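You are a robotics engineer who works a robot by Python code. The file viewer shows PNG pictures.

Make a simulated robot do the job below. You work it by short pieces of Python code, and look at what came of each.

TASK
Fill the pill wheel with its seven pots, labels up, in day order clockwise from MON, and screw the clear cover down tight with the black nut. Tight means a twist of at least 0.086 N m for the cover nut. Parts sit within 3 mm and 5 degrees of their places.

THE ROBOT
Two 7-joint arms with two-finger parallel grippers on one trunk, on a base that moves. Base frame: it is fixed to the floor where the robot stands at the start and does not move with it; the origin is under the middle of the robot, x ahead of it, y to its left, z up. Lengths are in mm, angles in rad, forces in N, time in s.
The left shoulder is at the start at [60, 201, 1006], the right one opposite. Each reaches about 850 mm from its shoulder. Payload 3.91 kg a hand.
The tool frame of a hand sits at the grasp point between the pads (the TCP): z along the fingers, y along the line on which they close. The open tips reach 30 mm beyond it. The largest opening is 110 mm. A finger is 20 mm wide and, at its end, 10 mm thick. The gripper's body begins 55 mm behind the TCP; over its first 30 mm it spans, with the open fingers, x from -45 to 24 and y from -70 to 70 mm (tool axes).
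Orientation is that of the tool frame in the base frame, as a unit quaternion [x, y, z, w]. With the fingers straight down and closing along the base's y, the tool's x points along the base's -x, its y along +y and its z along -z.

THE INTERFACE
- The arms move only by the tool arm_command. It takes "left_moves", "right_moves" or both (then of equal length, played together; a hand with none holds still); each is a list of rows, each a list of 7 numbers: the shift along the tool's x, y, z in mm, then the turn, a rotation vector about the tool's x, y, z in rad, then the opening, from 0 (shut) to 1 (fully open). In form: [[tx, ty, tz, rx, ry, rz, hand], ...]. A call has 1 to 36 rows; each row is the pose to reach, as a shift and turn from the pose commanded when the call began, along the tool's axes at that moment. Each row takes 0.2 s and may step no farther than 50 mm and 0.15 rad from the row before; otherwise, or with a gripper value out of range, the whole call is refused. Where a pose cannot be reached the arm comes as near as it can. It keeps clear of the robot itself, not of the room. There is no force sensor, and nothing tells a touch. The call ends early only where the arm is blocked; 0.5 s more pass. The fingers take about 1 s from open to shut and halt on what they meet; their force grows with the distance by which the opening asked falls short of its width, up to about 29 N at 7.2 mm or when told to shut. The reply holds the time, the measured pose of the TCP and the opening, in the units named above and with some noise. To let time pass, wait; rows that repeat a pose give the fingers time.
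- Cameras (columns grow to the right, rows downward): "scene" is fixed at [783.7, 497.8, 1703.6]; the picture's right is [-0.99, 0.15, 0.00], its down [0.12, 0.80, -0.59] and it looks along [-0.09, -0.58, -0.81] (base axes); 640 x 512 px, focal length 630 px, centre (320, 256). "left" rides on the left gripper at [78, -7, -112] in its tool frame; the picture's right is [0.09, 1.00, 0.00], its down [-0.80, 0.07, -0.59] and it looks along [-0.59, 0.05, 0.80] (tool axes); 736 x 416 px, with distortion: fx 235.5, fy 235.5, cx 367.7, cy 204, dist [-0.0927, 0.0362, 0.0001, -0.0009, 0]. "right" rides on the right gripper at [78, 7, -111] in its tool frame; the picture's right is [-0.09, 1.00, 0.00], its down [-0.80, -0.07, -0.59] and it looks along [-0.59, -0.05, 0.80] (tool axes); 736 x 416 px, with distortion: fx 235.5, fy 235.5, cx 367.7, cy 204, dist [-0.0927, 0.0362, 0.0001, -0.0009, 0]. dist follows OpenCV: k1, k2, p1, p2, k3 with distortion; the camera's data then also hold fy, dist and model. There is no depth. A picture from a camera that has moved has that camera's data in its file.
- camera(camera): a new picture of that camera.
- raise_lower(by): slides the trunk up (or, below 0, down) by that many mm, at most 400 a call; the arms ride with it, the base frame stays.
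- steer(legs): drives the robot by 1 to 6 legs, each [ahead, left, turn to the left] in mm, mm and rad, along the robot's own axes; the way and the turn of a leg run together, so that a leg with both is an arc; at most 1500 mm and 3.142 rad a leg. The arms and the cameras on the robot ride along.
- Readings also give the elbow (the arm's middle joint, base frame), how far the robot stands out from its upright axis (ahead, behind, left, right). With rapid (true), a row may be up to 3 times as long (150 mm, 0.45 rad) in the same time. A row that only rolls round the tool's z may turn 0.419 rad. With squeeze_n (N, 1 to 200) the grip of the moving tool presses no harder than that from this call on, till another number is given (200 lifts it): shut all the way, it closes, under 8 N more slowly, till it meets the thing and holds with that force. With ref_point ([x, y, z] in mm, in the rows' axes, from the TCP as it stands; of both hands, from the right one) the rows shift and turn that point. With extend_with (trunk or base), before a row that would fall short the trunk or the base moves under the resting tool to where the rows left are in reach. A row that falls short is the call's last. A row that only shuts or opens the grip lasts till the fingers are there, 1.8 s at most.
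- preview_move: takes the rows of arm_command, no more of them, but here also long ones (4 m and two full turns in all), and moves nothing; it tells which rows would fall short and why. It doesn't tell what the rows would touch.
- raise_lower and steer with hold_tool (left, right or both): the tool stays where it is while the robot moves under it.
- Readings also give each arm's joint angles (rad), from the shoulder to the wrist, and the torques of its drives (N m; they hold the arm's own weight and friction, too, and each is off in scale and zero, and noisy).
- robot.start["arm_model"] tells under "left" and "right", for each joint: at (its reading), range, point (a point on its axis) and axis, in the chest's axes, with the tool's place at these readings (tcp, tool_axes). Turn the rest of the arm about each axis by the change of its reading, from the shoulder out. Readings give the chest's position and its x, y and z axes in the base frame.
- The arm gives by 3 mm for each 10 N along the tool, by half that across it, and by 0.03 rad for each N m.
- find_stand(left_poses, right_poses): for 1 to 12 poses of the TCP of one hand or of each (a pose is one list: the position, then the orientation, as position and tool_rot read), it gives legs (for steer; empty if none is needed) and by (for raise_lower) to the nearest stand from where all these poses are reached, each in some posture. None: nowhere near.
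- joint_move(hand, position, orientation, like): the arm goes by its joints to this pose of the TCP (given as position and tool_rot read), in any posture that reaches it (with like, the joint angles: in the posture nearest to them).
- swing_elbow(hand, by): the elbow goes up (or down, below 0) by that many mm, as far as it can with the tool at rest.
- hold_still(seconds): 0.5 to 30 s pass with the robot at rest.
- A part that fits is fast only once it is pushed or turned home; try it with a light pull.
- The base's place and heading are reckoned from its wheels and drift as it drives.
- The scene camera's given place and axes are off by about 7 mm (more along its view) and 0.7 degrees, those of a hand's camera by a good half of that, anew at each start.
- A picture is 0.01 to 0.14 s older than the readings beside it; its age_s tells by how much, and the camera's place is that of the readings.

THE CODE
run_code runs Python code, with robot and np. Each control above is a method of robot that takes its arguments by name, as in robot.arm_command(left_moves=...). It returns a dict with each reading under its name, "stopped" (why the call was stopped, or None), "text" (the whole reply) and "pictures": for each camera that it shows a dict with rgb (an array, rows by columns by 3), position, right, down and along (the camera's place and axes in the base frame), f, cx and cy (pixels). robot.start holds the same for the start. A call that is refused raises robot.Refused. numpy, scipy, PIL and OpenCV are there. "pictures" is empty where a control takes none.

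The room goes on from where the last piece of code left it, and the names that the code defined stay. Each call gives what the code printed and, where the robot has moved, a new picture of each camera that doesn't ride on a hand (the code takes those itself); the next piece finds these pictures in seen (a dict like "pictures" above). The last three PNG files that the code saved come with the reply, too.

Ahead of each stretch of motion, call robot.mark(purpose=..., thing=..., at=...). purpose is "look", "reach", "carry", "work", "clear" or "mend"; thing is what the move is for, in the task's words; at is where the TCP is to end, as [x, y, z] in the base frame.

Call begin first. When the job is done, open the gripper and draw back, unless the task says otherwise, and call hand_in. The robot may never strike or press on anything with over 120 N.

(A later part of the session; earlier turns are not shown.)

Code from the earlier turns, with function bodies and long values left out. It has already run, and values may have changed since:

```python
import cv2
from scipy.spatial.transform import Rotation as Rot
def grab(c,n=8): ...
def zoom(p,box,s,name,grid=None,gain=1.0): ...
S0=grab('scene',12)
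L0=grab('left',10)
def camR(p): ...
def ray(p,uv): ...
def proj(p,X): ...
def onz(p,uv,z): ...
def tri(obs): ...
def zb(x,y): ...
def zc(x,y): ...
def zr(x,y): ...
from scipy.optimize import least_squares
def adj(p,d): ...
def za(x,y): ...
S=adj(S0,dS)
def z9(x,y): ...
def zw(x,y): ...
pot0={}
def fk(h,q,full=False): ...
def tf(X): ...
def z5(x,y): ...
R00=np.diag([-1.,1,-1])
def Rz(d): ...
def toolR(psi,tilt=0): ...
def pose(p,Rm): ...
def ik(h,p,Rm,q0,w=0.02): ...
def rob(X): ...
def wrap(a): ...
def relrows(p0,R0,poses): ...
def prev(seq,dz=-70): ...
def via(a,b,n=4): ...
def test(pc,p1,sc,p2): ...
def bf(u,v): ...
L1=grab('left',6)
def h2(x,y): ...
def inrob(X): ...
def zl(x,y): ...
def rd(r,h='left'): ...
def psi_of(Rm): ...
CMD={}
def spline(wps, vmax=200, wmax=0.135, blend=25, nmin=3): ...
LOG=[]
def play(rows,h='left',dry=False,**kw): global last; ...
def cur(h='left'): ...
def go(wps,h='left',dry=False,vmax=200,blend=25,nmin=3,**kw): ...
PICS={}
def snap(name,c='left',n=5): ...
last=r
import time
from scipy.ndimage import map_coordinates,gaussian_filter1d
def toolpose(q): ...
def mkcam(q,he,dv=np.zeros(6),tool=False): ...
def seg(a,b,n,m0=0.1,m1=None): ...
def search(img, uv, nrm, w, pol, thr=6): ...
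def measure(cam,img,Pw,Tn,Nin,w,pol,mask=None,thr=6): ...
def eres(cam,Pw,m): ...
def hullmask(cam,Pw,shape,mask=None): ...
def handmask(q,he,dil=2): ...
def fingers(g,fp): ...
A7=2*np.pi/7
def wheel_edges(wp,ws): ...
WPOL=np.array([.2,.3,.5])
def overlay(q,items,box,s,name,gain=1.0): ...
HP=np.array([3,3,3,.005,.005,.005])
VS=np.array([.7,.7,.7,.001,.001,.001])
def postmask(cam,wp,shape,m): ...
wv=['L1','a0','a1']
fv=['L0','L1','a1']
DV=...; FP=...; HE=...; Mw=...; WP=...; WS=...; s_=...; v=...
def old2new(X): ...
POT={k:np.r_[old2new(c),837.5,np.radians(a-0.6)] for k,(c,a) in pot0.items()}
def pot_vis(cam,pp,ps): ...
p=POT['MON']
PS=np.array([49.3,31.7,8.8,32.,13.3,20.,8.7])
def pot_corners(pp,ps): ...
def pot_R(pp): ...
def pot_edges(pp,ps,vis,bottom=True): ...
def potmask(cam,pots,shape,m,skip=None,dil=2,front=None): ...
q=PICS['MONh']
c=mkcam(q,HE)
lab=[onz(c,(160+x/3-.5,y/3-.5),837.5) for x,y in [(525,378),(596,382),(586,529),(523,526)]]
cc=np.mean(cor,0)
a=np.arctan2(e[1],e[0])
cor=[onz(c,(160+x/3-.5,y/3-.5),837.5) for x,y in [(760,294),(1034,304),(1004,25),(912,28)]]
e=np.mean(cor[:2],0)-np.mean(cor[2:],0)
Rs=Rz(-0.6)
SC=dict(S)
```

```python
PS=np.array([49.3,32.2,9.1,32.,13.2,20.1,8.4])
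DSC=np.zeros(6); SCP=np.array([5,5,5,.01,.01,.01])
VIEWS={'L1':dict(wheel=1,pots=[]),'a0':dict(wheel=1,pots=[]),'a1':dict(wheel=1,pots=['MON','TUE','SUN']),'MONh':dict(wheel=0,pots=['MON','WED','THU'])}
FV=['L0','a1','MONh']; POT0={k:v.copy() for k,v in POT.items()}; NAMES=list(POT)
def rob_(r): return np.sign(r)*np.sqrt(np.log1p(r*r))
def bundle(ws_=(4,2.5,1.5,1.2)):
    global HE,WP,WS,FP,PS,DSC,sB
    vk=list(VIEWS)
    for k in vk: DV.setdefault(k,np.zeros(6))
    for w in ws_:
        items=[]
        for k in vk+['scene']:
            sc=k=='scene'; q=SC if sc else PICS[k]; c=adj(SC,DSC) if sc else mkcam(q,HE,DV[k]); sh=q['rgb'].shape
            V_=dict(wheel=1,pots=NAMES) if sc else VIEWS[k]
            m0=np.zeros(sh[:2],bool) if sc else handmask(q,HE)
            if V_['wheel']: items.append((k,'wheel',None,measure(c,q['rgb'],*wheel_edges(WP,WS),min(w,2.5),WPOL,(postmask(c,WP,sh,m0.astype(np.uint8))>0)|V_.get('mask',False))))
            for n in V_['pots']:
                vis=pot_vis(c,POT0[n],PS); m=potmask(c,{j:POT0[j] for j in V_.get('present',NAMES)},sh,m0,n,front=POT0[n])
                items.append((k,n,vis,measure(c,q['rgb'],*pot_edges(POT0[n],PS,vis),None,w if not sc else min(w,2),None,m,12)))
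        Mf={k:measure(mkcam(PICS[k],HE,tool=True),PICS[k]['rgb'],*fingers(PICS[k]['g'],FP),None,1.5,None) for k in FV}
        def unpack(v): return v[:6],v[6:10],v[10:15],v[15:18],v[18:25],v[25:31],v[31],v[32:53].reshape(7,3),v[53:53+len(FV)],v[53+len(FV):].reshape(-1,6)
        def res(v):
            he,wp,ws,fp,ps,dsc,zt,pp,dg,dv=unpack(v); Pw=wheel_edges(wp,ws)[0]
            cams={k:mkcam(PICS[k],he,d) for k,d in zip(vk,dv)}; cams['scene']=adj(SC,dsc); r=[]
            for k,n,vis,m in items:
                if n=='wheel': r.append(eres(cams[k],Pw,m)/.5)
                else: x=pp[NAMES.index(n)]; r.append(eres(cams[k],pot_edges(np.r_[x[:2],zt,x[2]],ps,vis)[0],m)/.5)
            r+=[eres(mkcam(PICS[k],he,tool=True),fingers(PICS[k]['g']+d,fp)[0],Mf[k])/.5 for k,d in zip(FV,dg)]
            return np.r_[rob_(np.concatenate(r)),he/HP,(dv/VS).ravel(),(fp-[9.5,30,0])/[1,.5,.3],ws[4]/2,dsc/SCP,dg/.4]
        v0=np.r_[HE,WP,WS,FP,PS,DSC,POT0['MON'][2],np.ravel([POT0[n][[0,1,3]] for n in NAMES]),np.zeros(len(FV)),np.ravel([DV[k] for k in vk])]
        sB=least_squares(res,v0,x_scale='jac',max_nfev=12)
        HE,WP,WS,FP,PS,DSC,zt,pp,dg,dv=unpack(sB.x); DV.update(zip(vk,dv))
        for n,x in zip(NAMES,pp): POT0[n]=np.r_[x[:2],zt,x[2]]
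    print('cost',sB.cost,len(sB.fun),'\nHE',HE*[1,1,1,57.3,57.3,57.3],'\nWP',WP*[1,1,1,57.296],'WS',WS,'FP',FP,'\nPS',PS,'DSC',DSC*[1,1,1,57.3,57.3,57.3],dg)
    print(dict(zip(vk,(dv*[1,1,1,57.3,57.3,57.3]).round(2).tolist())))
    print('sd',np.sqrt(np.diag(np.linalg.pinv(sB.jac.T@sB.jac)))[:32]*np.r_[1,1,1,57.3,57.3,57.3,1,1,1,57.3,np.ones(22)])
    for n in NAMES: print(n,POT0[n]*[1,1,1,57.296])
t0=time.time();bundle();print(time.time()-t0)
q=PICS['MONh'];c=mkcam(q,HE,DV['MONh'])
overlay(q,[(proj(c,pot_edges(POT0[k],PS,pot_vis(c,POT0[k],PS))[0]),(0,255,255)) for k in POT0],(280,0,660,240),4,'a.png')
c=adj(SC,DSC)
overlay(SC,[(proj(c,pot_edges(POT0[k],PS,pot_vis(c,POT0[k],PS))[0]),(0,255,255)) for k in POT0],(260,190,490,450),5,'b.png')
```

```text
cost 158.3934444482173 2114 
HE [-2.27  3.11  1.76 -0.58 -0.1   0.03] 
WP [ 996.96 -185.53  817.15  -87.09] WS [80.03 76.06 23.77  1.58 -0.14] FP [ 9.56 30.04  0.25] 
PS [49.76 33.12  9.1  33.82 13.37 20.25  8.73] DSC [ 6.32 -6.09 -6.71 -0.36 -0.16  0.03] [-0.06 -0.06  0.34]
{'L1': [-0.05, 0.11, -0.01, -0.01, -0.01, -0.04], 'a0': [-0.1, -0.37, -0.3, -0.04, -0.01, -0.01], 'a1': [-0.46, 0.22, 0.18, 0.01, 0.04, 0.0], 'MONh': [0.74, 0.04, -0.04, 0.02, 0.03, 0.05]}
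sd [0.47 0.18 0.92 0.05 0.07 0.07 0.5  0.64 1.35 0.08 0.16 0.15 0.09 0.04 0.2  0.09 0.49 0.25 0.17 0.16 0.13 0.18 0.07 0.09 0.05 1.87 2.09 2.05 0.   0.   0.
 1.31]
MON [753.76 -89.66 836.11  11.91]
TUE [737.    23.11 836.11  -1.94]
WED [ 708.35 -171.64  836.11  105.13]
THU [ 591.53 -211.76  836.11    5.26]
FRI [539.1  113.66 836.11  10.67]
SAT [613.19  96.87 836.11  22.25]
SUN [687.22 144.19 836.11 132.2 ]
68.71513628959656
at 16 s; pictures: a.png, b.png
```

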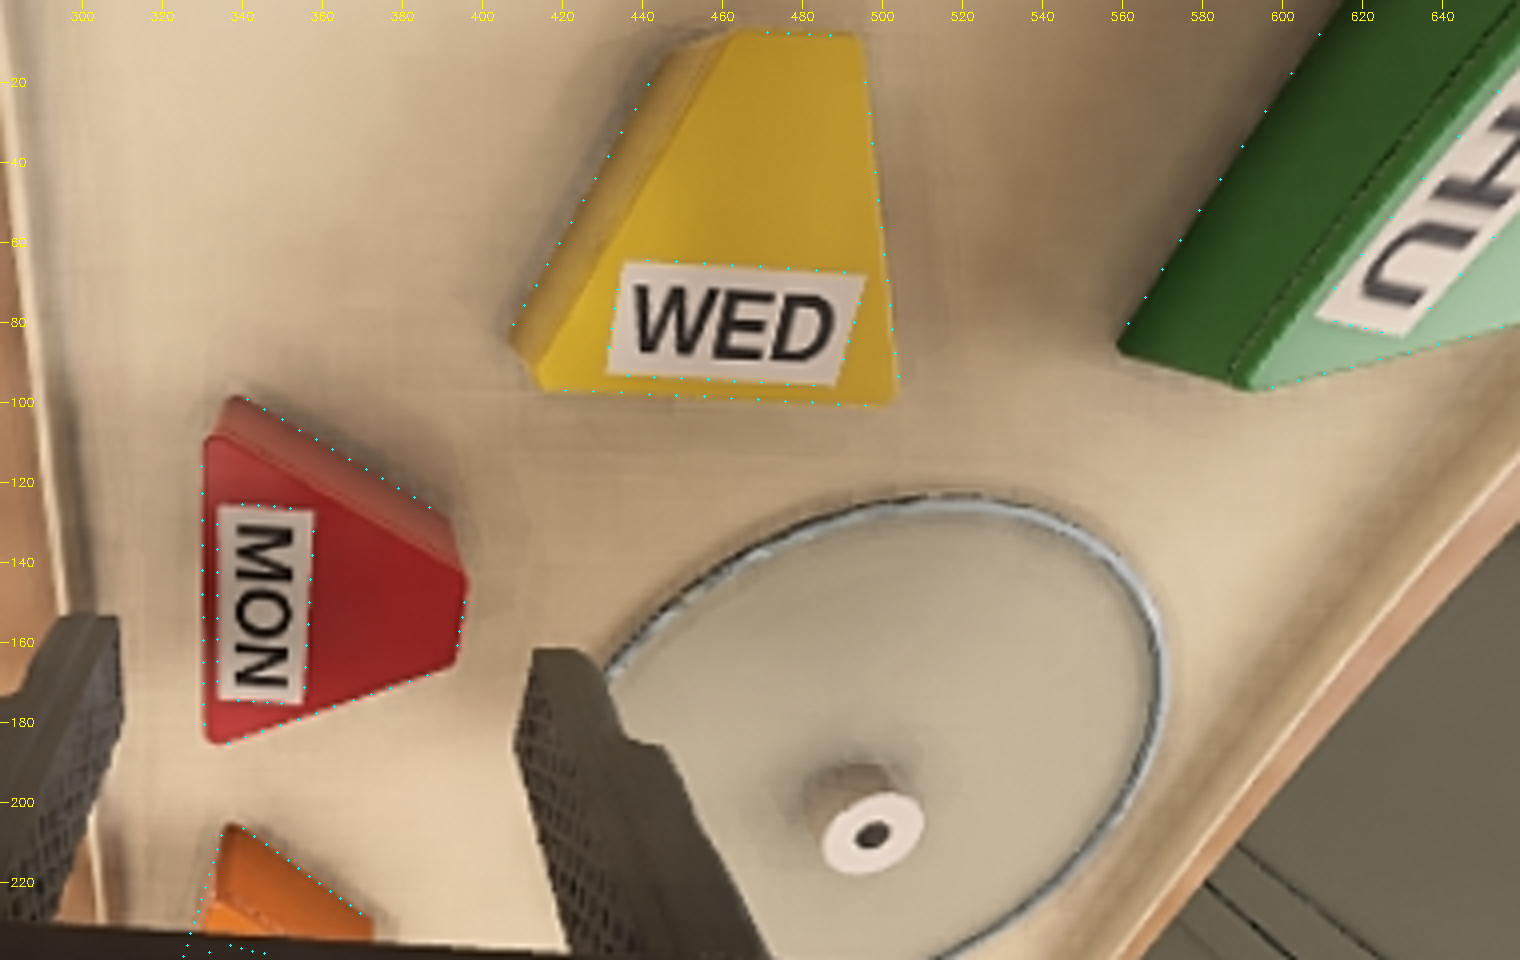

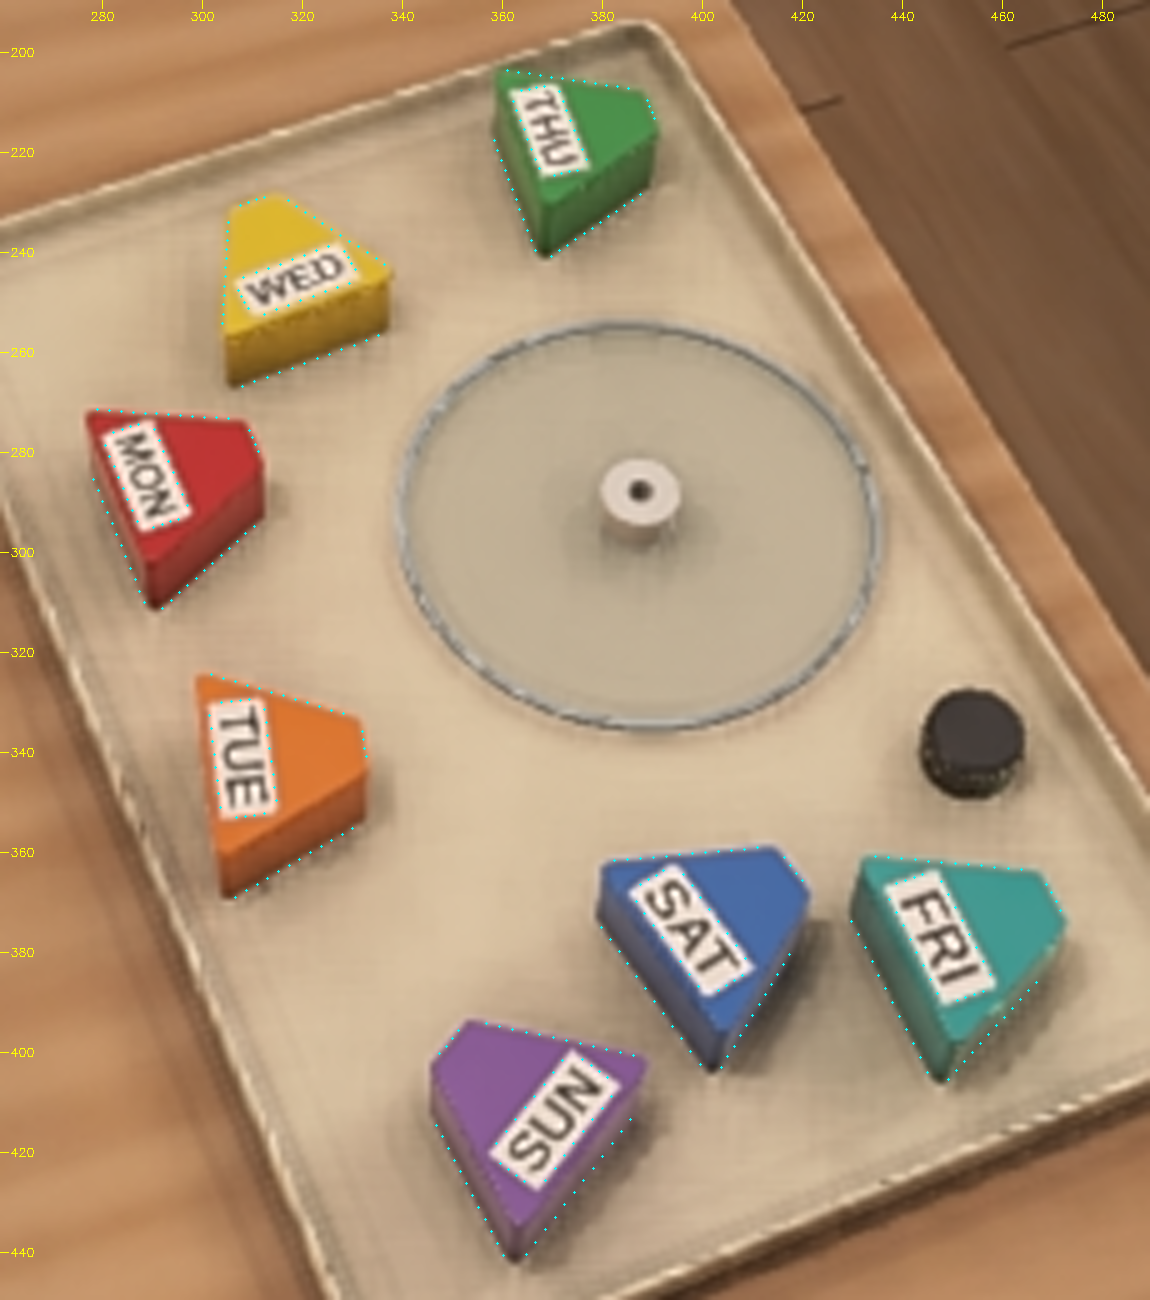

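```python
q=PICS['a1'];c=mkcam(q,HE,tool=True)
for x,y in [(345,152),(400,205),(455,305),(490,392),(560,408),(610,425),(722,640),(800,745),(950,995)]:
    d=ray(c,(410+x/11-.5,150+y/11-.5)); X=c['position']+d*(9.6-c['position'][0])/d[0]; print('thick %.1f at z %.1f'%(X[1]-45.2,X[2]))
# brightness down the inner faces of walls
def samp(img,uv): return np.stack([map_coordinates(img[...,k],[uv[:,1],uv[:,0]],order=1) for k in range(3)],-1)
zs=np.arange(2,-22,-1.)
print(zs)
for k in ('L1','a0','a1'):
    q=PICS[k];c=mkcam(q,HE,DV[k])
    for i in range(7):
        b=WP[3]-i*A7+A7/2; e=np.array([np.cos(b),np.sin(b),0]); t=np.array([-e[1],e[0],0]); w=c['position']-WP[:3]; s=np.sign(w@t)
        if abs(w@t)/abs(w[2])<0.38: continue
        pr_=np.mean([samp(q['rgb'],proj(c,[WP[:3]+e*r+s*1.3*t+[0,0,z] for z in zs])).mean(1) for r in np.arange(45,68,2)],0); print(k,i,pr_.round().astype(int))
q=PICS['a0'];c=mkcam(q,HE,DV['a0']); u=proj(c,WP[:3])[0].astype(int); a=np.linspace(0,2*np.pi,30)
overlay(q,[(proj(c,[[WP[0]+r*np.cos(t),WP[1]+r*np.sin(t),WP[2]+z] for t in a]),col) for r,z,col in((7.5,0,(255,0,0)),(7.5,23,(0,160,0)),(4,37,(0,0,255)),(4,51,(255,0,255)))],(u[0]-25,u[1]-25,u[0]+40,u[1]+25),18,'a.png')
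```

```text
thick 7.7 at z 30.6
thick 9.2 at z 24.1
thick 9.0 at z 12.4
thick 8.1 at z 3.3
thick 11.6 at z 2.2
thick 13.9 at z 0.9
thick 12.8 at z -17.5
thick 13.5 at z -25.0
thick 13.4 at z -40.3
[  2.   1.   0.  -1.  -2.  -3.  -4.  -5.  -6.  -7.  -8.  -9. -10. -11. -12. -13. -14. -15. -16. -17. -18. -19. -20. -21.]
L1 1 [192 184 173 160 147 135 127 123 120 117 114 113 115 120 127 134 140 143 145 146 147 147 148 149]
L1 2 [195 188 166 143 126 117 114 111 107 102  98  98 105 118 134 146 154 159 162 166 169 172 174 176]
L1 3 [194 189 177 162 149 137 131 128 127 125 126 128 132 139 147 154 160 166 173 177 180 182 182 181]
L1 5 [189 184 168 147 127 115 112 111 108 105 102 104 110 127 144 158 163 166 168 169 170 171 172 174]
L1 6 [197 190 175 155 135 118 109 104 102 101 102 105 114 128 144 158 168 175 178 181 182 182 182 182]
a0 2 [187 178 162 144 129 120 114 110 106 101  98 100 107 119 132 145 154 160 164 167 170 173 175 176]
a0 3 [193 187 176 164 153 143 136 133 131 130 133 136 140 146 152 158 163 169 174 177 180 182 184 184]
a0 5 [208 191 167 144 131 122 113 109 107 105 106 113 119 127 138 148 157 162 166 169 172 174 176 177]
a0 6 [188 180 169 157 145 135 127 121 118 117 118 122 129 138 149 159 167 173 176 178 179 180 181 183]
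a1 3 [219 206 188 170 157 146 136 132 133 134 136 138 139 143 151 160 168 170 171 172 174 176 179 181]
at 16 s; pictures: a.png
```

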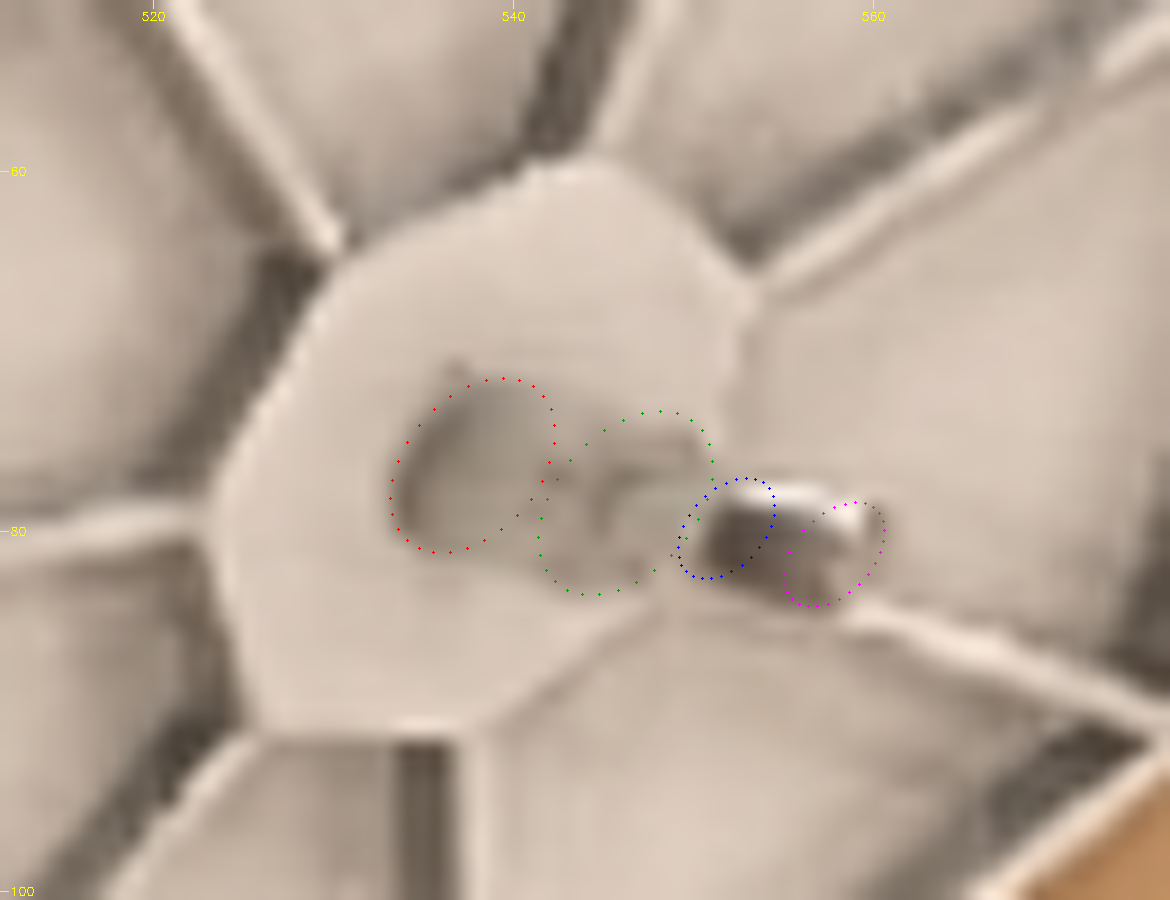

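```python
ZT=POT0['MON'][2]; GD=14.   # TCP above pot top
def fit_pot(q,pp,cam,others={},prior=(5,5,1,.1),ws_=(5,3,1.5,1.2),mask=None,bottom=True):
    pp=np.array(pp,float); p0=pp.copy(); prior=np.array(prior); m0=handmask(q,HE,1) if mask is None else mask
    for w in ws_:
        vis=pot_vis(cam,pp,PS); m=measure(cam,q['rgb'],*pot_edges(pp,PS,vis,bottom),None,w,None,potmask(cam,others,q['rgb'].shape,m0,front=pp),12)
        s=least_squares(lambda v:np.r_[rob_(eres(cam,pot_edges(v,PS,vis,bottom)[0],m)/max(.4,w/4)),(v-p0)/prior],pp,x_scale=prior); pp=s.x
    e=eres(cam,pot_edges(pp,PS,vis,bottom)[0],m)
    return pp,dict(n=len(e),rms=float(np.sqrt(np.mean(e**2)).round(2)),med=float(np.median(np.abs(e)).round(2))),vis
TRAY=set(NAMES); PLACED={}
FLIP=dict(MON=90,TUE=90,WED=-90,THU=90,FRI=90,SAT=90,SUN=90)
def near(a,b): return b+wrap(a-b)
def aim_pick(n,q):
    c=mkcam(q,HE); pp,info,vis=fit_pot(q,POT0[n],c,{k:POT0[k] for k in TRAY if k!=n})
    tp,tR=q['T']; cm=CMD['left']
    d=np.r_[pp[:2],pp[2]+GD]-tp; dpsi=wrap(np.degrees(pp[3])+FLIP[n]-psi_of(tR))
    print(n,'seen',pp*[1,1,1,57.296],info,'shift',d,'turn %.2f'%dpsi,'tool-cmd',tp-cm['p'])
    u=proj(c,pp[:3])[0].astype(int); overlay(q,[(proj(c,pot_edges(pp,PS,vis)[0]),(0,255,255))],(max(0,u[0]-110),max(0,u[1]-90),u[0]+110,u[1]+80),4,'a.png')
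    return [*(cm['p']+d),cm['psi']+dpsi]
def inhand(n,q,name='b.png'):
    # pot pose in a level frame that rides with the tool (tool turned back by R00)
    c=mkcam(q,HE,tool=True); c2=dict(c)
    for k in('position','right','down','along'): c2[k]=R00@c[k]
    pp,info,vis=fit_pot(q,[0,0,-GD,np.radians(-FLIP[n]),0,0],c2,prior=(4,2,3,.03,.02,.01),ws_=(4,2.5,1.5,1.2))
    print(n,'in hand',pp*[1,1,1,57.296,57.3,57.3],info)
    overlay(q,[(proj(c2,pot_edges(pp,PS,vis)[0]),(0,255,255))],(240,60,490,250),5,name)
    return pp
def grip(g,h='left',**kw):
    w=cur(h); w[4]=g; return play([w],h,**kw)
t=aim_pick('MON',PICS['MONh'])
robot.mark(purpose='reach',thing='MON pot',at=[float(x) for x in t[:3]])
go([[t[0],t[1],t[2]+22,t[3],66],[*t,66]],vmax=120,blend=10)
q=snap('MONd'); pp=inhand('MON',q)
```

```text
MON seen [753.06 -89.77 836.18  11.69] {'n': 54, 'rms': 0.23, 'med': 0.12} shift [ -1.04   0.2  -44.02] turn 0.21 tool-cmd [-1.39 -0.11  2.2 ]
t 17.1 rows 3 stopped None pos [751.1 -90.3 850.6] err [-3.35 -0.64  2.62] rot err deg [0.07 0.09 0.08] grip 66.8 q [0.908, 0.482, -0.555, 1.803, 0.321, 0.592, -0.049] chest z 1076.3
MON in hand [ -0.15  -1.15 -14.15 -89.73  -0.79  -0.13] {'n': 54, 'rms': 0.23, 'med': 0.13}
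at 17 s; pictures: scene, a.png, b.png
```

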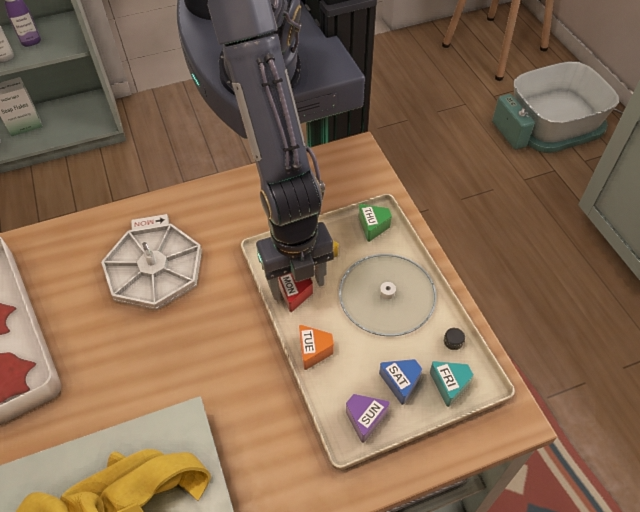

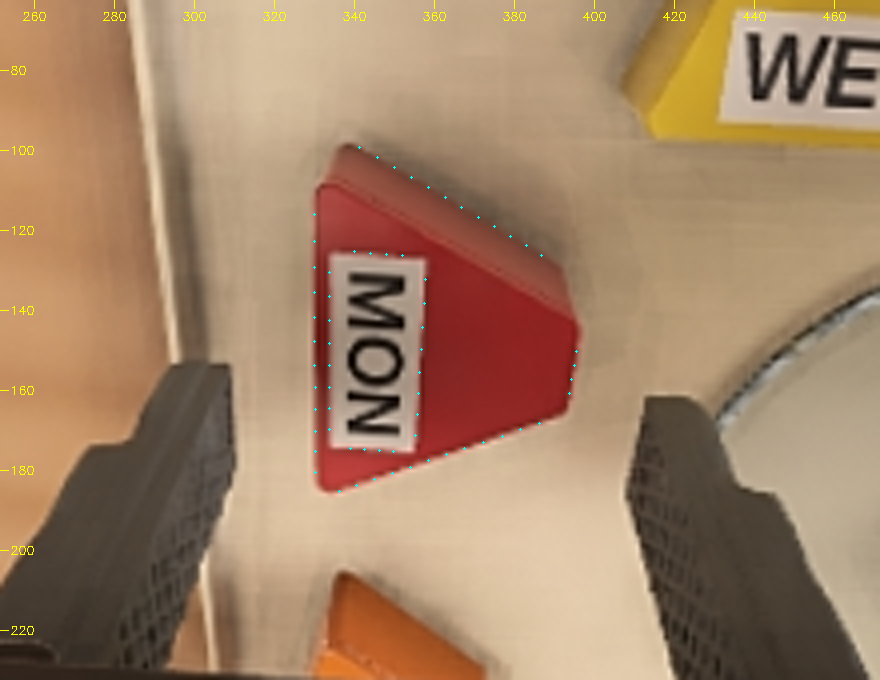

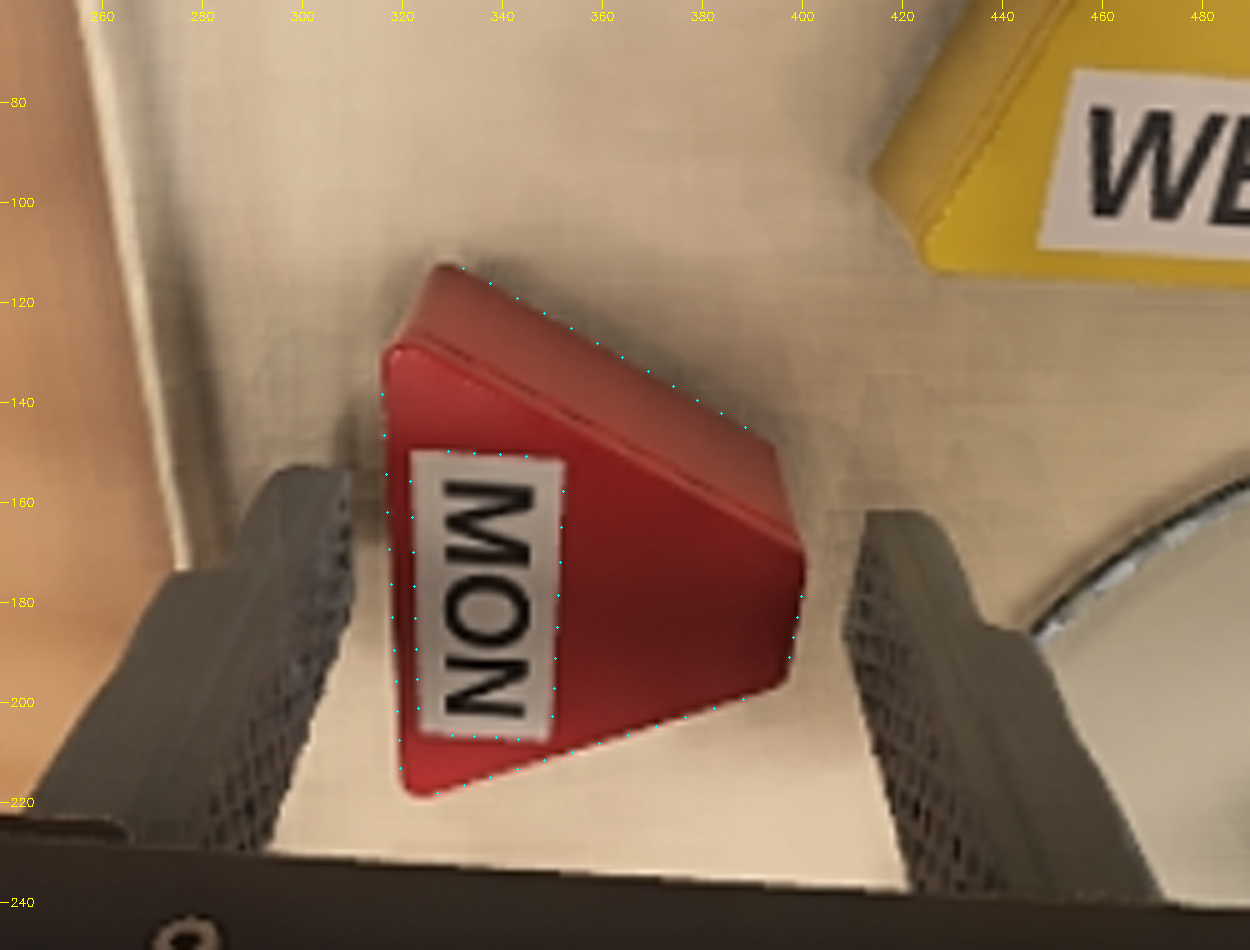

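```python
IDX={n:i for i,n in enumerate(['MON','TUE','WED','THU','FRI','SAT','SUN'])}
def slot(n,wp=None):
    wp=WP if wp is None else wp; a=wp[3]-IDX[n]*A7
    return np.array([wp[0]+50*np.cos(a),wp[1]+50*np.sin(a),wp[2]-12+PS[3],a])
BIAS=np.array([-1.8,-0.3,2.0])   # tool minus command, from the readings so far
def wheel_mask(q,cam,wp,held=None,extra=None):
    sh=q['rgb'].shape; m=postmask(cam,wp,sh,handmask(q,HE).astype(np.uint8))>0
    pots=dict(PLACED)
    if held is not None: pots['held']=held
    return potmask(cam,pots,sh,m,dil=3)
def fit_wheel(q,cam,held=None,ws_=(3,2,1.5,1.2),prior=(5,5,1.5,.05)):
    wp=WP.copy(); prior=np.array(prior)
    for w in ws_:
        m=measure(cam,q['rgb'],*wheel_edges(wp,WS),w,WPOL,wheel_mask(q,cam,wp,held))
        s=least_squares(lambda v:np.r_[rob_(eres(cam,wheel_edges(v,WS)[0],m)/max(.4,w/4)),(v-WP)/prior],wp,x_scale=prior); wp=s.x
    e=eres(cam,wheel_edges(wp,WS)[0],m); sd=np.sqrt(np.diag(np.linalg.inv(s.jac.T@s.jac)))
    return wp,dict(n=len(e),rms=float(np.sqrt(np.mean(e**2)).round(2)),sd=(sd*[1,1,1,57.3]).round(2).tolist()),m
def held_world(q,ph):
    tp,tR=q['T']; M=tR@R00; Rw=M@pot_R(ph); a=np.arctan2(Rw[1,0],Rw[0,0]); rv=Rot.from_matrix(Rz(-np.degrees(a))@Rw).as_rotvec()
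    return np.r_[tp+M@ph[:3],a,rv[:2]]
def aim_place(n,q):
    c=mkcam(q,HE); ph=inhand(n,q); pw=held_world(q,ph); wp,info,m=fit_wheel(q,c,pw); s=slot(n,wp)
    bot=pw[:3]-pot_R(pw)[:,2]*(PS[3]-6); d=s[:3]-np.r_[bot[:2],pw[2]]; dpsi=wrap(np.degrees(s[3]-pw[3]))
    print('wheel',wp*[1,1,1,57.296],info,'\n  shift',d,'turn %.2f'%dpsi,'tool-cmd',q['T'][0]-CMD['left']['p'])
    overlay(q,[(proj(c,wheel_edges(wp,WS)[0])[m['ok']],(255,0,0)),(proj(c,pot_edges(pw,PS,pot_vis(c,pw,PS))[0]),(0,255,255))],(180,0,560,250),4,'b.png')
    return d,dpsi,wp
def carry(n,psi,via=[],zc=926,zh=871,dry=False):
    s=slot(n); c=cur(); T=np.r_[s[:2],zh]-BIAS; psi=near(np.degrees(s[3])+FLIP[n],psi)
    if not dry: robot.mark(purpose='carry',thing=n+' pot',at=[float(s[0]),float(s[1]),float(s[2]+GD)])
    return go([[c[0],c[1],zc,c[3],c[4]]]+[[*v,c[4]] for v in via]+[[T[0],T[1],zc,psi,c[4]],[*T,psi,c[4]]],dry=dry,blend=[30]+[60]*len(via)+[18])
grip(0,squeeze_n=12)
print(carry('MON',0,dry=True))
```

```text
t 18.6 rows 1 stopped None pos [752.4 -90.8 850.5] err [-2.05 -1.14  2.52] rot err deg [-0.02  0.16  0.08] grip 50.1 q [0.902, 0.482, -0.559, 1.805, 0.318, 0.593, -0.045] chest z 1076.4
every row is in reach
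at 19 s; pictures: scene
```

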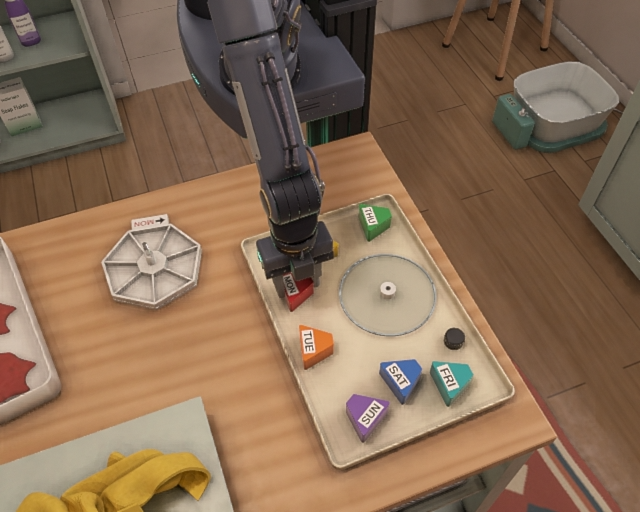

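```python
q=snap('MONg'); inhand('MON',q,'a.png')
TRAY.discard('MON'); carry('MON',0,zh=873)
q=snap('MONs'); d,dpsi,wp=aim_place('MON',q)
```

```text
MON in hand [  0.78  -0.2  -15.   -89.92  -0.58  -0.02] {'n': 40, 'rms': 0.22, 'med': 0.15}
t 22.5 rows 18 stopped None pos [1001.1 -236.   871.6] err [-0.2  -0.83  0.6 ] rot err deg [-0.11 -0.12  0.29] grip 50.2 q [0.326, 0.464, -0.278, 1.974, -0.325, 0.552, -0.466] chest z 1076.3
MON in hand [  0.75  -0.19 -15.03 -89.9   -0.58   0.03] {'n': 48, 'rms': 0.2, 'med': 0.1}
wheel [ 997.71 -186.3   816.49  -87.22] {'n': 200, 'rms': 0.39, 'sd': [0.04, 0.06, 0.1, 0.04]} 
  shift [ -1.27  -0.36 -17.84] turn -0.47 tool-cmd [-0.46 -0.47  0.17]
at 23 s; pictures: scene, a.png, b.png
```

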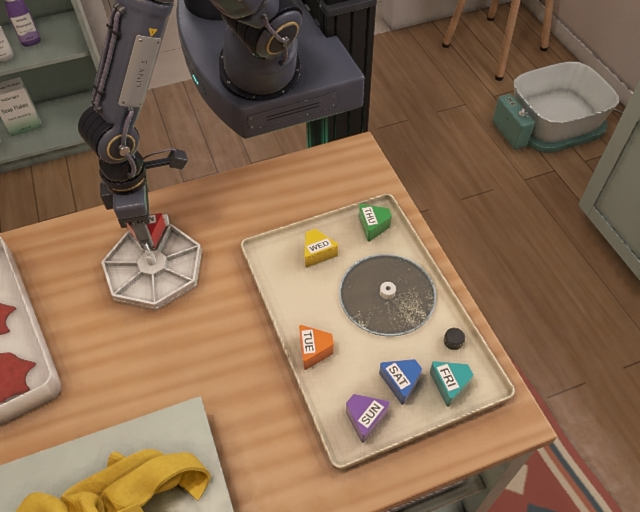

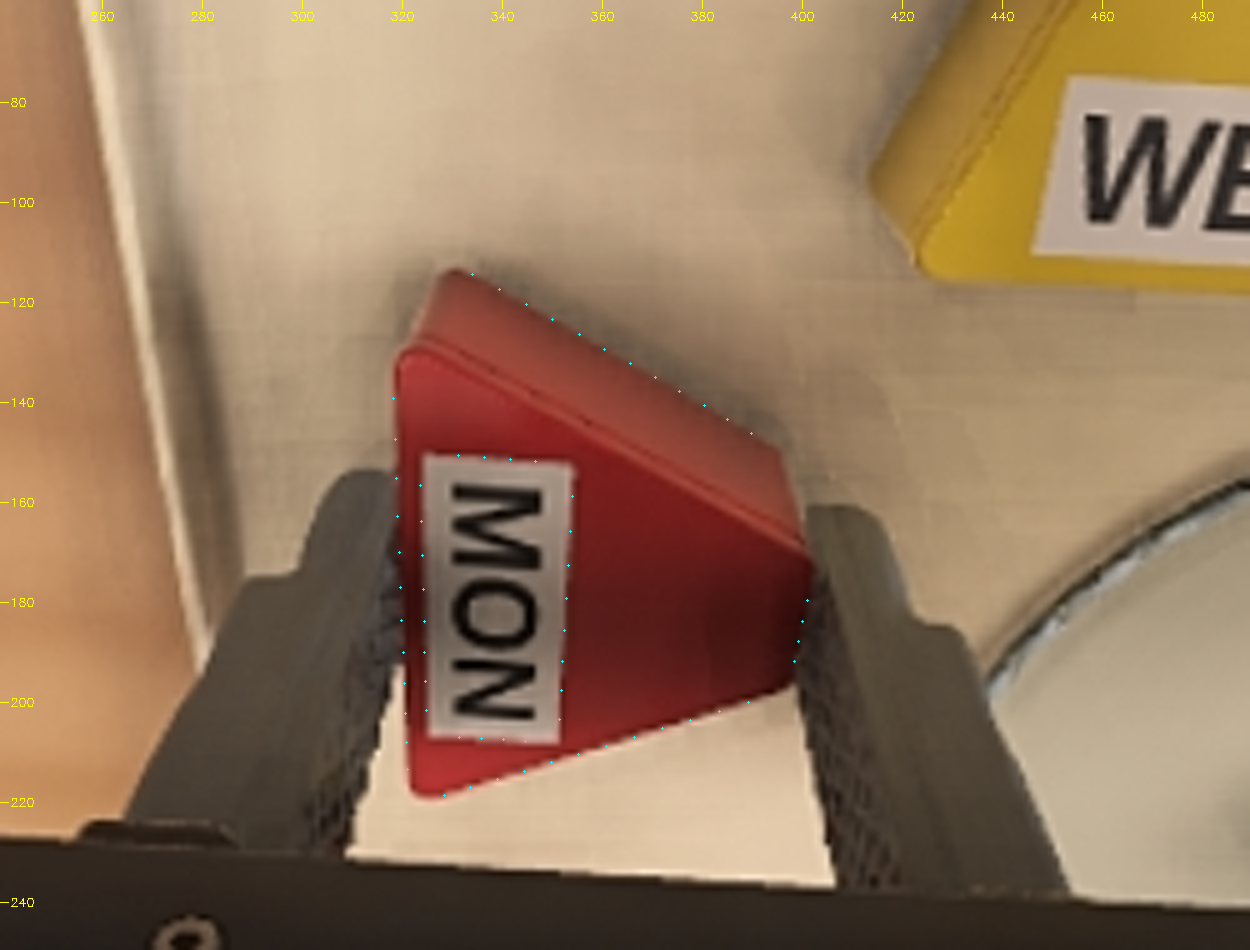

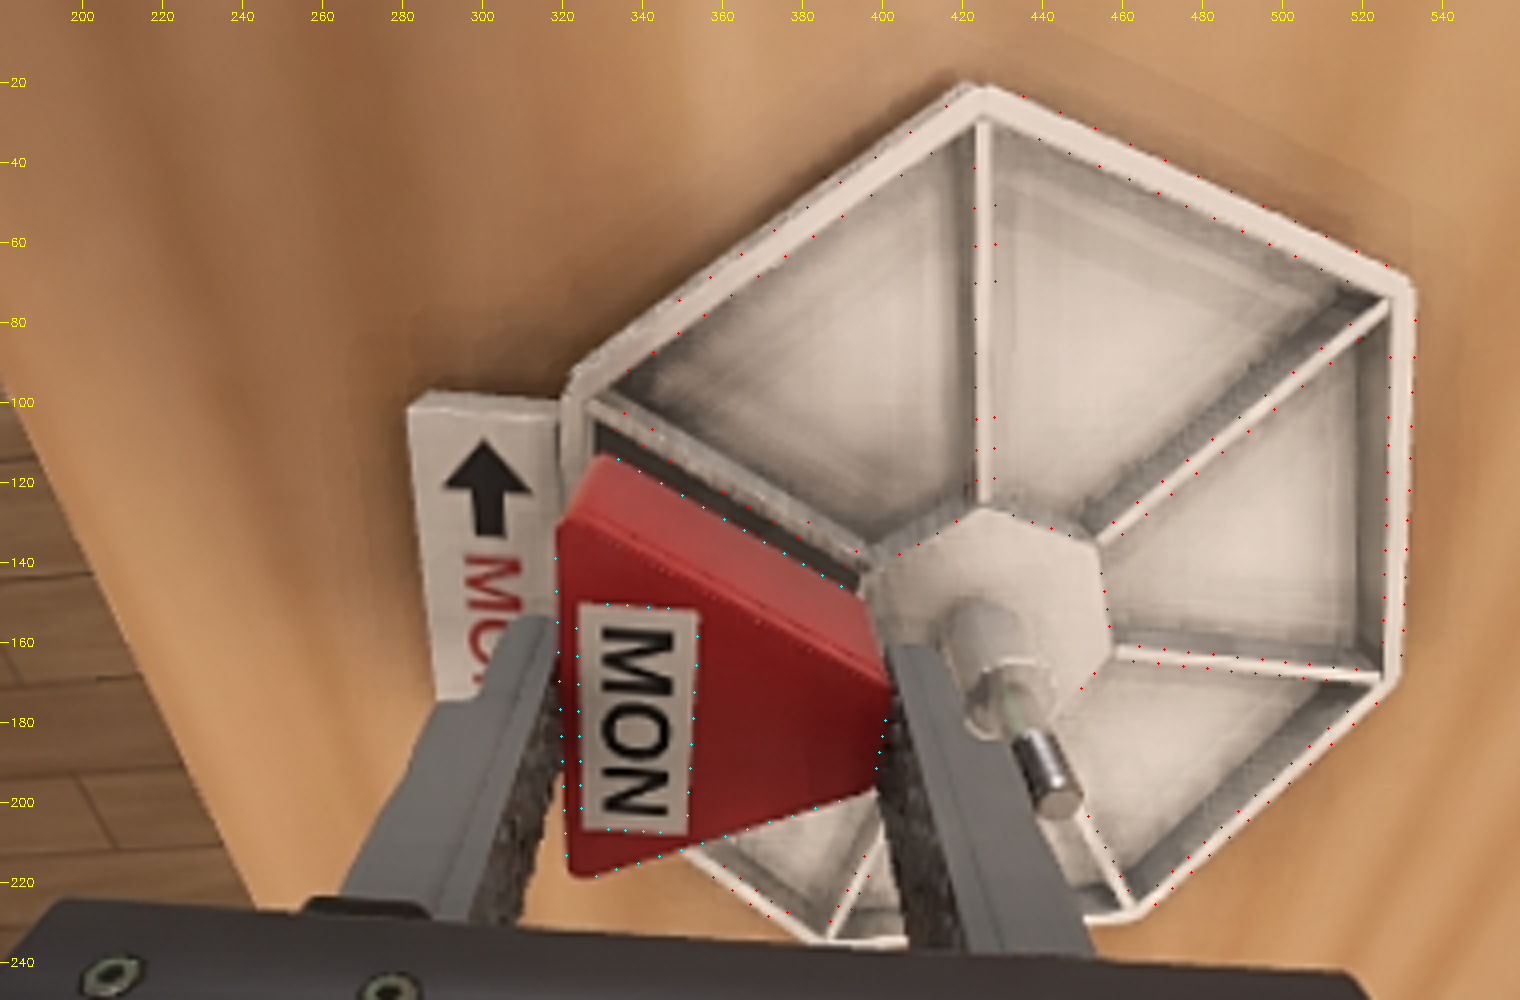

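```python
q=PICS['MONs']; c=mkcam(q,HE); pw=held_world(q,inhand('MON',q))
VIEWS['MONd']=dict(wheel=0,pots=['MON','WED']); VIEWS['MONs']=dict(wheel=1,pots=[],mask=wheel_mask(q,c,WP,pw)); FV=['L0','a1','MONh','MONd']
bundle((1.5,1.2))
def bodymask(q):
    m=np.zeros(q['rgb'].shape[:2],np.uint8); cv2.fillPoly(m,[np.array([[0,416],[140,262],[175,216],[225,216],[228,224],[520,239],[545,262],[736,416]])],1); return m>0
def inhand(n,q,name='b.png'):
    c=mkcam(q,HE,tool=True); c2=dict(c)
    for k in('position','right','down','along'): c2[k]=R00@c[k]
    pp,info,vis=fit_pot(q,[0,0,-GD,np.radians(-FLIP[n]),0,0],c2,prior=(4,2,3,.03,.02,.005),ws_=(4,2.5,1.5,1.2),mask=bodymask(q))
    print(n,'in hand',pp*[1,1,1,57.296,57.3,57.3],info)
    if name: overlay(q,[(proj(c2,pot_edges(pp,PS,vis)[0]),(0,255,255))],(240,60,490,250),5,name)
    return pp
inhand('MON',PICS['MONd'],None);inhand('MON',PICS['MONg'],None)
d,dpsi,wp=aim_place('MON',q)
```

```text
MON in hand [  0.75  -0.19 -15.03 -89.9   -0.58   0.03] {'n': 48, 'rms': 0.2, 'med': 0.1}
cost 202.13652118382285 2455 
HE [-1.95  3.17  1.18 -0.55 -0.1   0.04] 
WP [ 996.86 -185.83  817.39  -87.11] WS [79.98 76.14 23.73  1.48 -0.13] FP [ 9.62 30.06  0.45] 
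PS [49.85 33.16  9.08 33.83 13.4  20.18  8.67] DSC [ 6.5  -6.77 -7.18 -0.39 -0.16  0.06] [ 0.01 -0.08  0.25  0.23]
{'L1': [0.02, -0.05, -0.05, -0.01, -0.01, -0.04], 'a0': [-0.02, -0.54, -0.34, -0.04, -0.01, -0.01], 'a1': [-0.43, 0.16, -0.04, 0.02, 0.05, -0.01], 'MONh': [0.47, 0.18, -0.33, 0.02, 0.03, 0.03], 'MONd': [0.63, -0.31, 0.15, 0.02, 0.01, 0.02], 'MONs': [-0.53, 0.56, 0.42, -0.03, 0.02, 0.03]}
sd [0.41 0.16 0.83 0.04 0.06 0.06 0.41 0.47 1.1  0.07 0.13 0.12 0.08 0.03 0.17 0.08 0.49 0.21 0.15 0.14 0.12 0.16 0.06 0.07 0.04 1.78 1.95 1.81 0.   0.   0.
 1.08]
MON [753.56 -89.82 836.3   11.93]
TUE [736.85  23.   836.3   -1.97]
WED [ 708.09 -171.79  836.3   105.08]
THU [ 591.25 -211.82  836.3     5.29]
FRI [538.93 113.7  836.3   10.65]
SAT [613.03  96.85 836.3   22.22]
SUN [687.16 144.12 836.3  132.18]
MON in hand [ -0.51  -1.14 -13.58 -89.69  -0.64  -0.07] {'n': 54, 'rms': 0.21, 'med': 0.16}
MON in hand [  0.53  -0.13 -14.63 -89.98  -0.37  -0.03] {'n': 48, 'rms': 0.21, 'med': 0.13}
MON in hand [  0.46  -0.11 -14.59 -89.91  -0.42  -0.01] {'n': 57, 'rms': 0.2, 'med': 0.11}
wheel [ 997.43 -186.37  817.01  -87.16] {'n': 204, 'rms': 0.32, 'sd': [0.03, 0.06, 0.09, 0.04]} 
  shift [ -1.29  -0.47 -17.75] turn -0.40 tool-cmd [-0.46 -0.47  0.17]
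at 23 s; pictures: b.png
```

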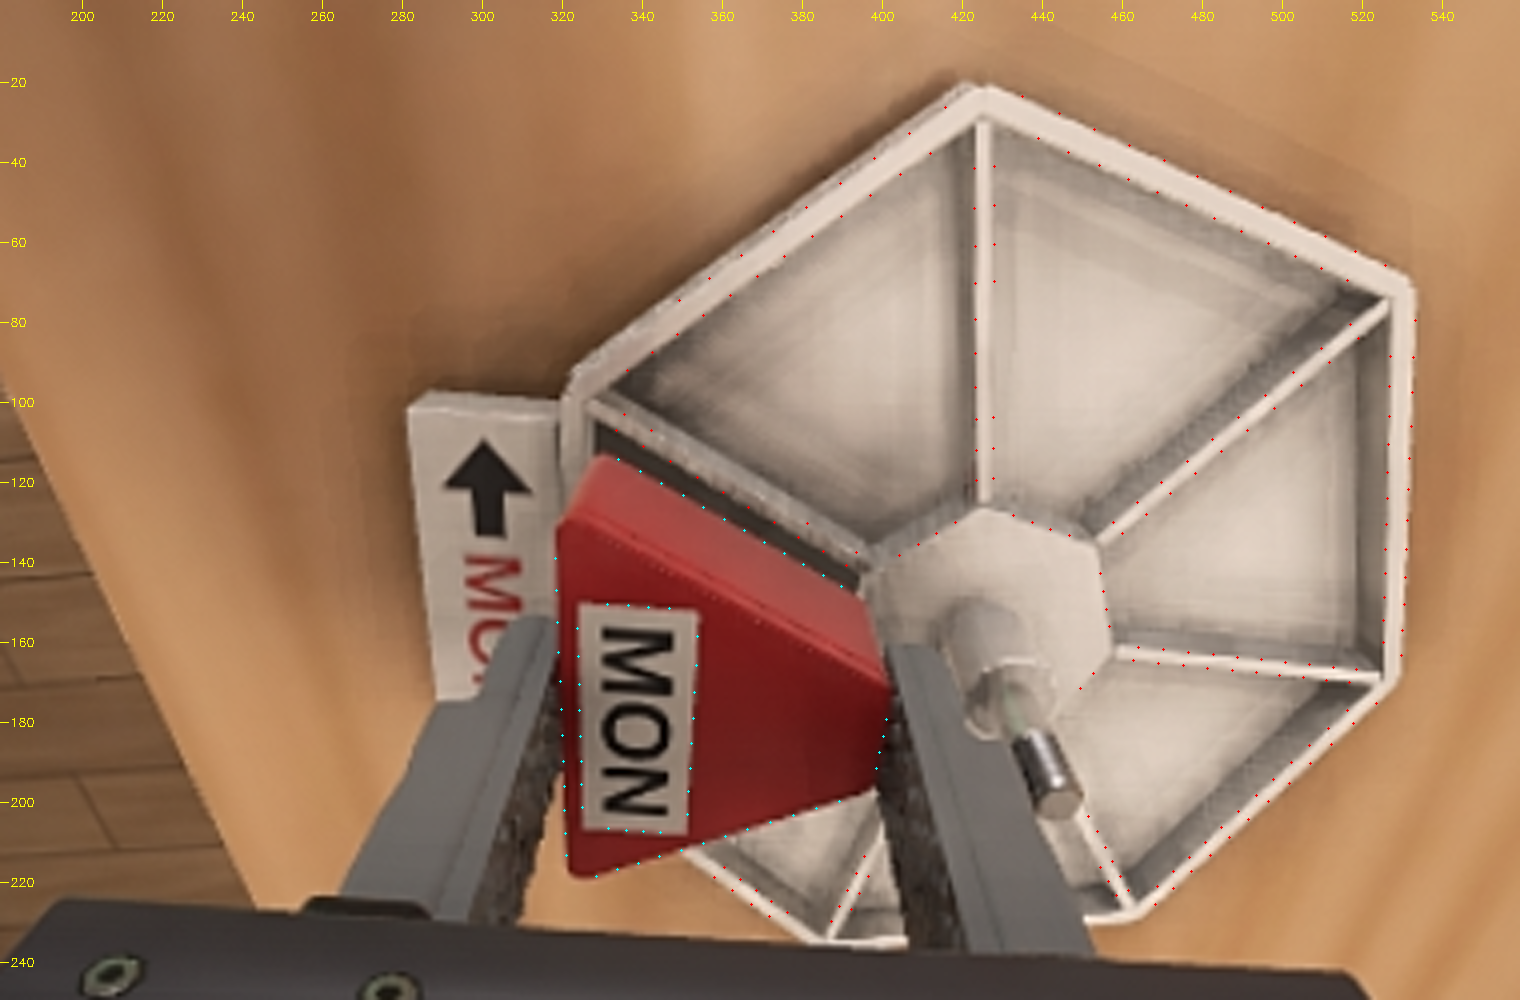

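```python
c=cur(); 
play([[c[0]+d[0],c[1]+d[1],c[2]-2,c[3]+dpsi,0],[c[0]+d[0],c[1]+d[1],c[2]-4,c[3]+dpsi,0]])
q=snap('MONs2'); d,dpsi,wp=aim_place('MON',q)
```

```text
t 23.2 rows 2 stopped None pos [1000.  -236.   868.8] err [-0.02 -0.36  1.8 ] rot err deg [-0.12  0.11  0.12] grip 50.2 q [0.332, 0.475, -0.276, 1.977, -0.328, 0.538, -0.473] chest z 1076.3
MON in hand [  0.51  -0.1  -14.65 -89.95  -0.35  -0.  ] {'n': 57, 'rms': 0.2, 'med': 0.1}
wheel [ 996.9  -185.67  817.97  -87.1 ] {'n': 195, 'rms': 0.33, 'sd': [0.03, 0.06, 0.09, 0.04]} 
  shift [ -0.33   0.19 -13.18] turn 0.23 tool-cmd [-0.59 -0.02  0.63]
at 23 s; pictures: scene, b.png
```

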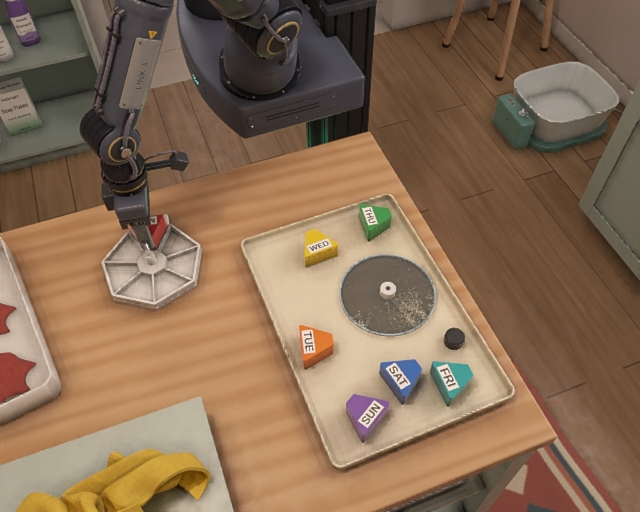

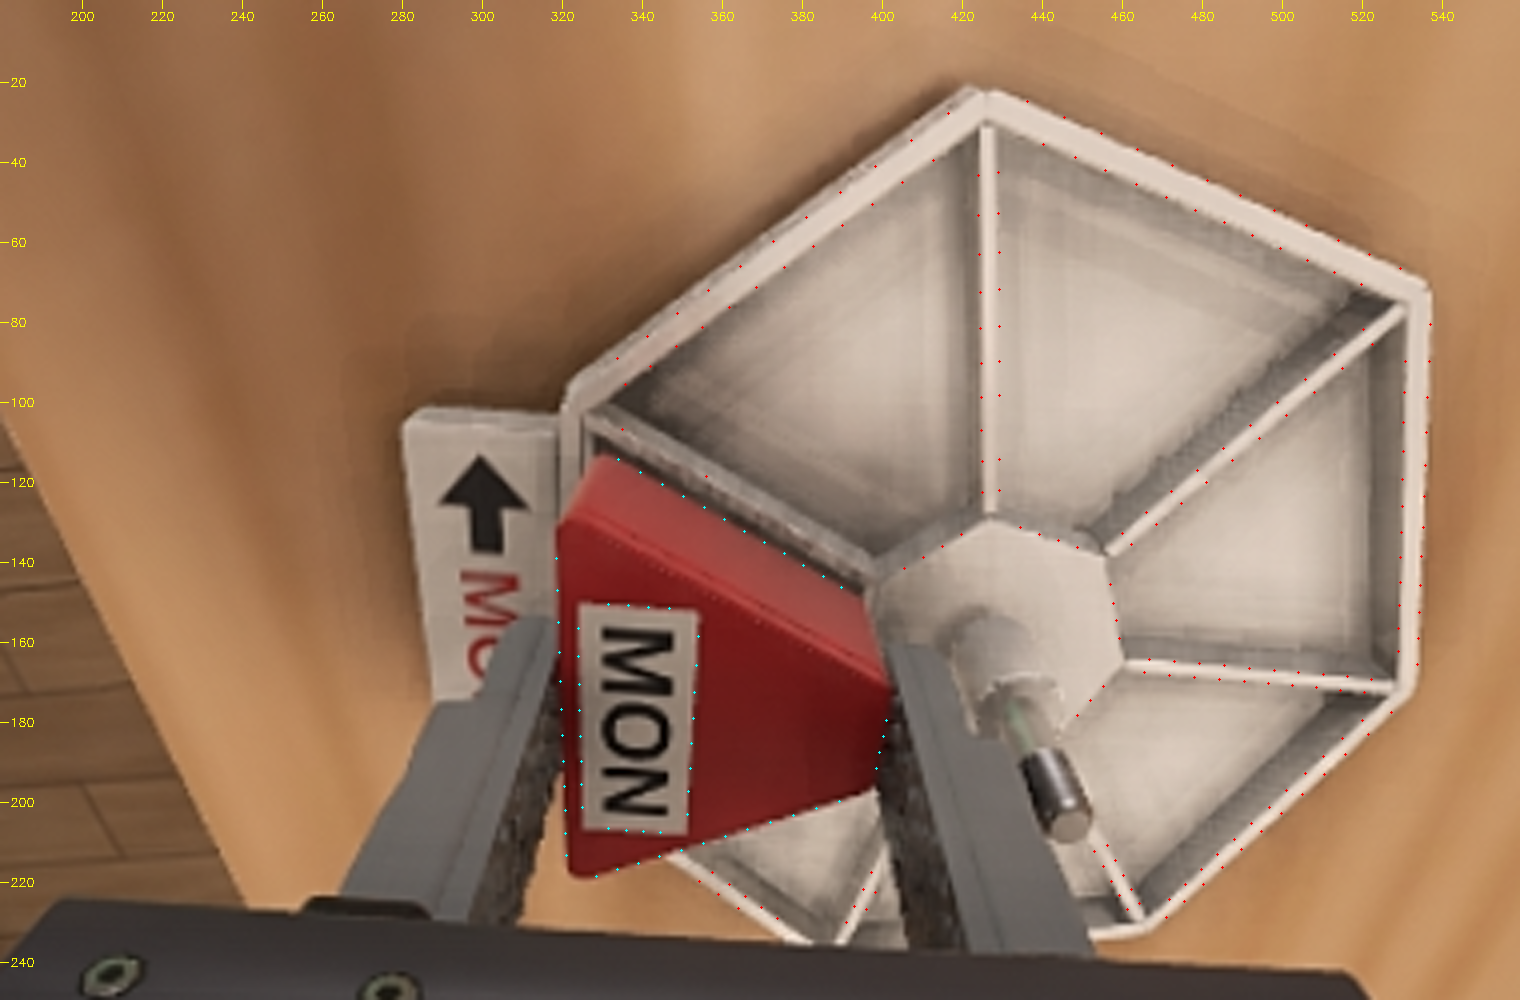

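```python
def lower(d,dpsi,extra=0.4,fr=(0.12,0.4,0.75,1.0)):
    c=cur(); return play([[c[0]+d[0],c[1]+d[1],c[2]+(d[2]-extra)*f,c[3]+dpsi,c[4]] for f in fr])
lower(d,0.1)
q=snap('MONs3'); d,dpsi,wp=aim_place('MON',q); print(last['left_joint torques'],LOG[-2][1]['left_joint torques'])
```

```text
t 24.3 rows 4 stopped None pos [ 999.3 -236.3  856.1] err [-0.38 -0.85  2.68] rot err deg [-0.11 -0.    0.25] grip 50.2 q [0.346, 0.508, -0.278, 1.976, -0.328, 0.501, -0.475] chest z 1076.4
MON in hand [  0.82  -0.16 -15.17 -89.91   0.08  -0.01] {'n': 55, 'rms': 0.19, 'med': 0.11}
wheel [ 996.98 -185.96  817.85  -87.01] {'n': 176, 'rms': 0.31, 'sd': [0.03, 0.06, 0.09, 0.05]} 
  shift [-0.11 -0.2  -0.39] turn 0.08 tool-cmd [-0.87 -0.02  1.81]
[-2.59, -10.02, 0.78, -1.22, -0.2, 0.11, 0.06] [-2.84, -10.46, 1.36, -1.72, 0.02, -0.12, 0.09]
at 24 s; pictures: scene, b.png
```

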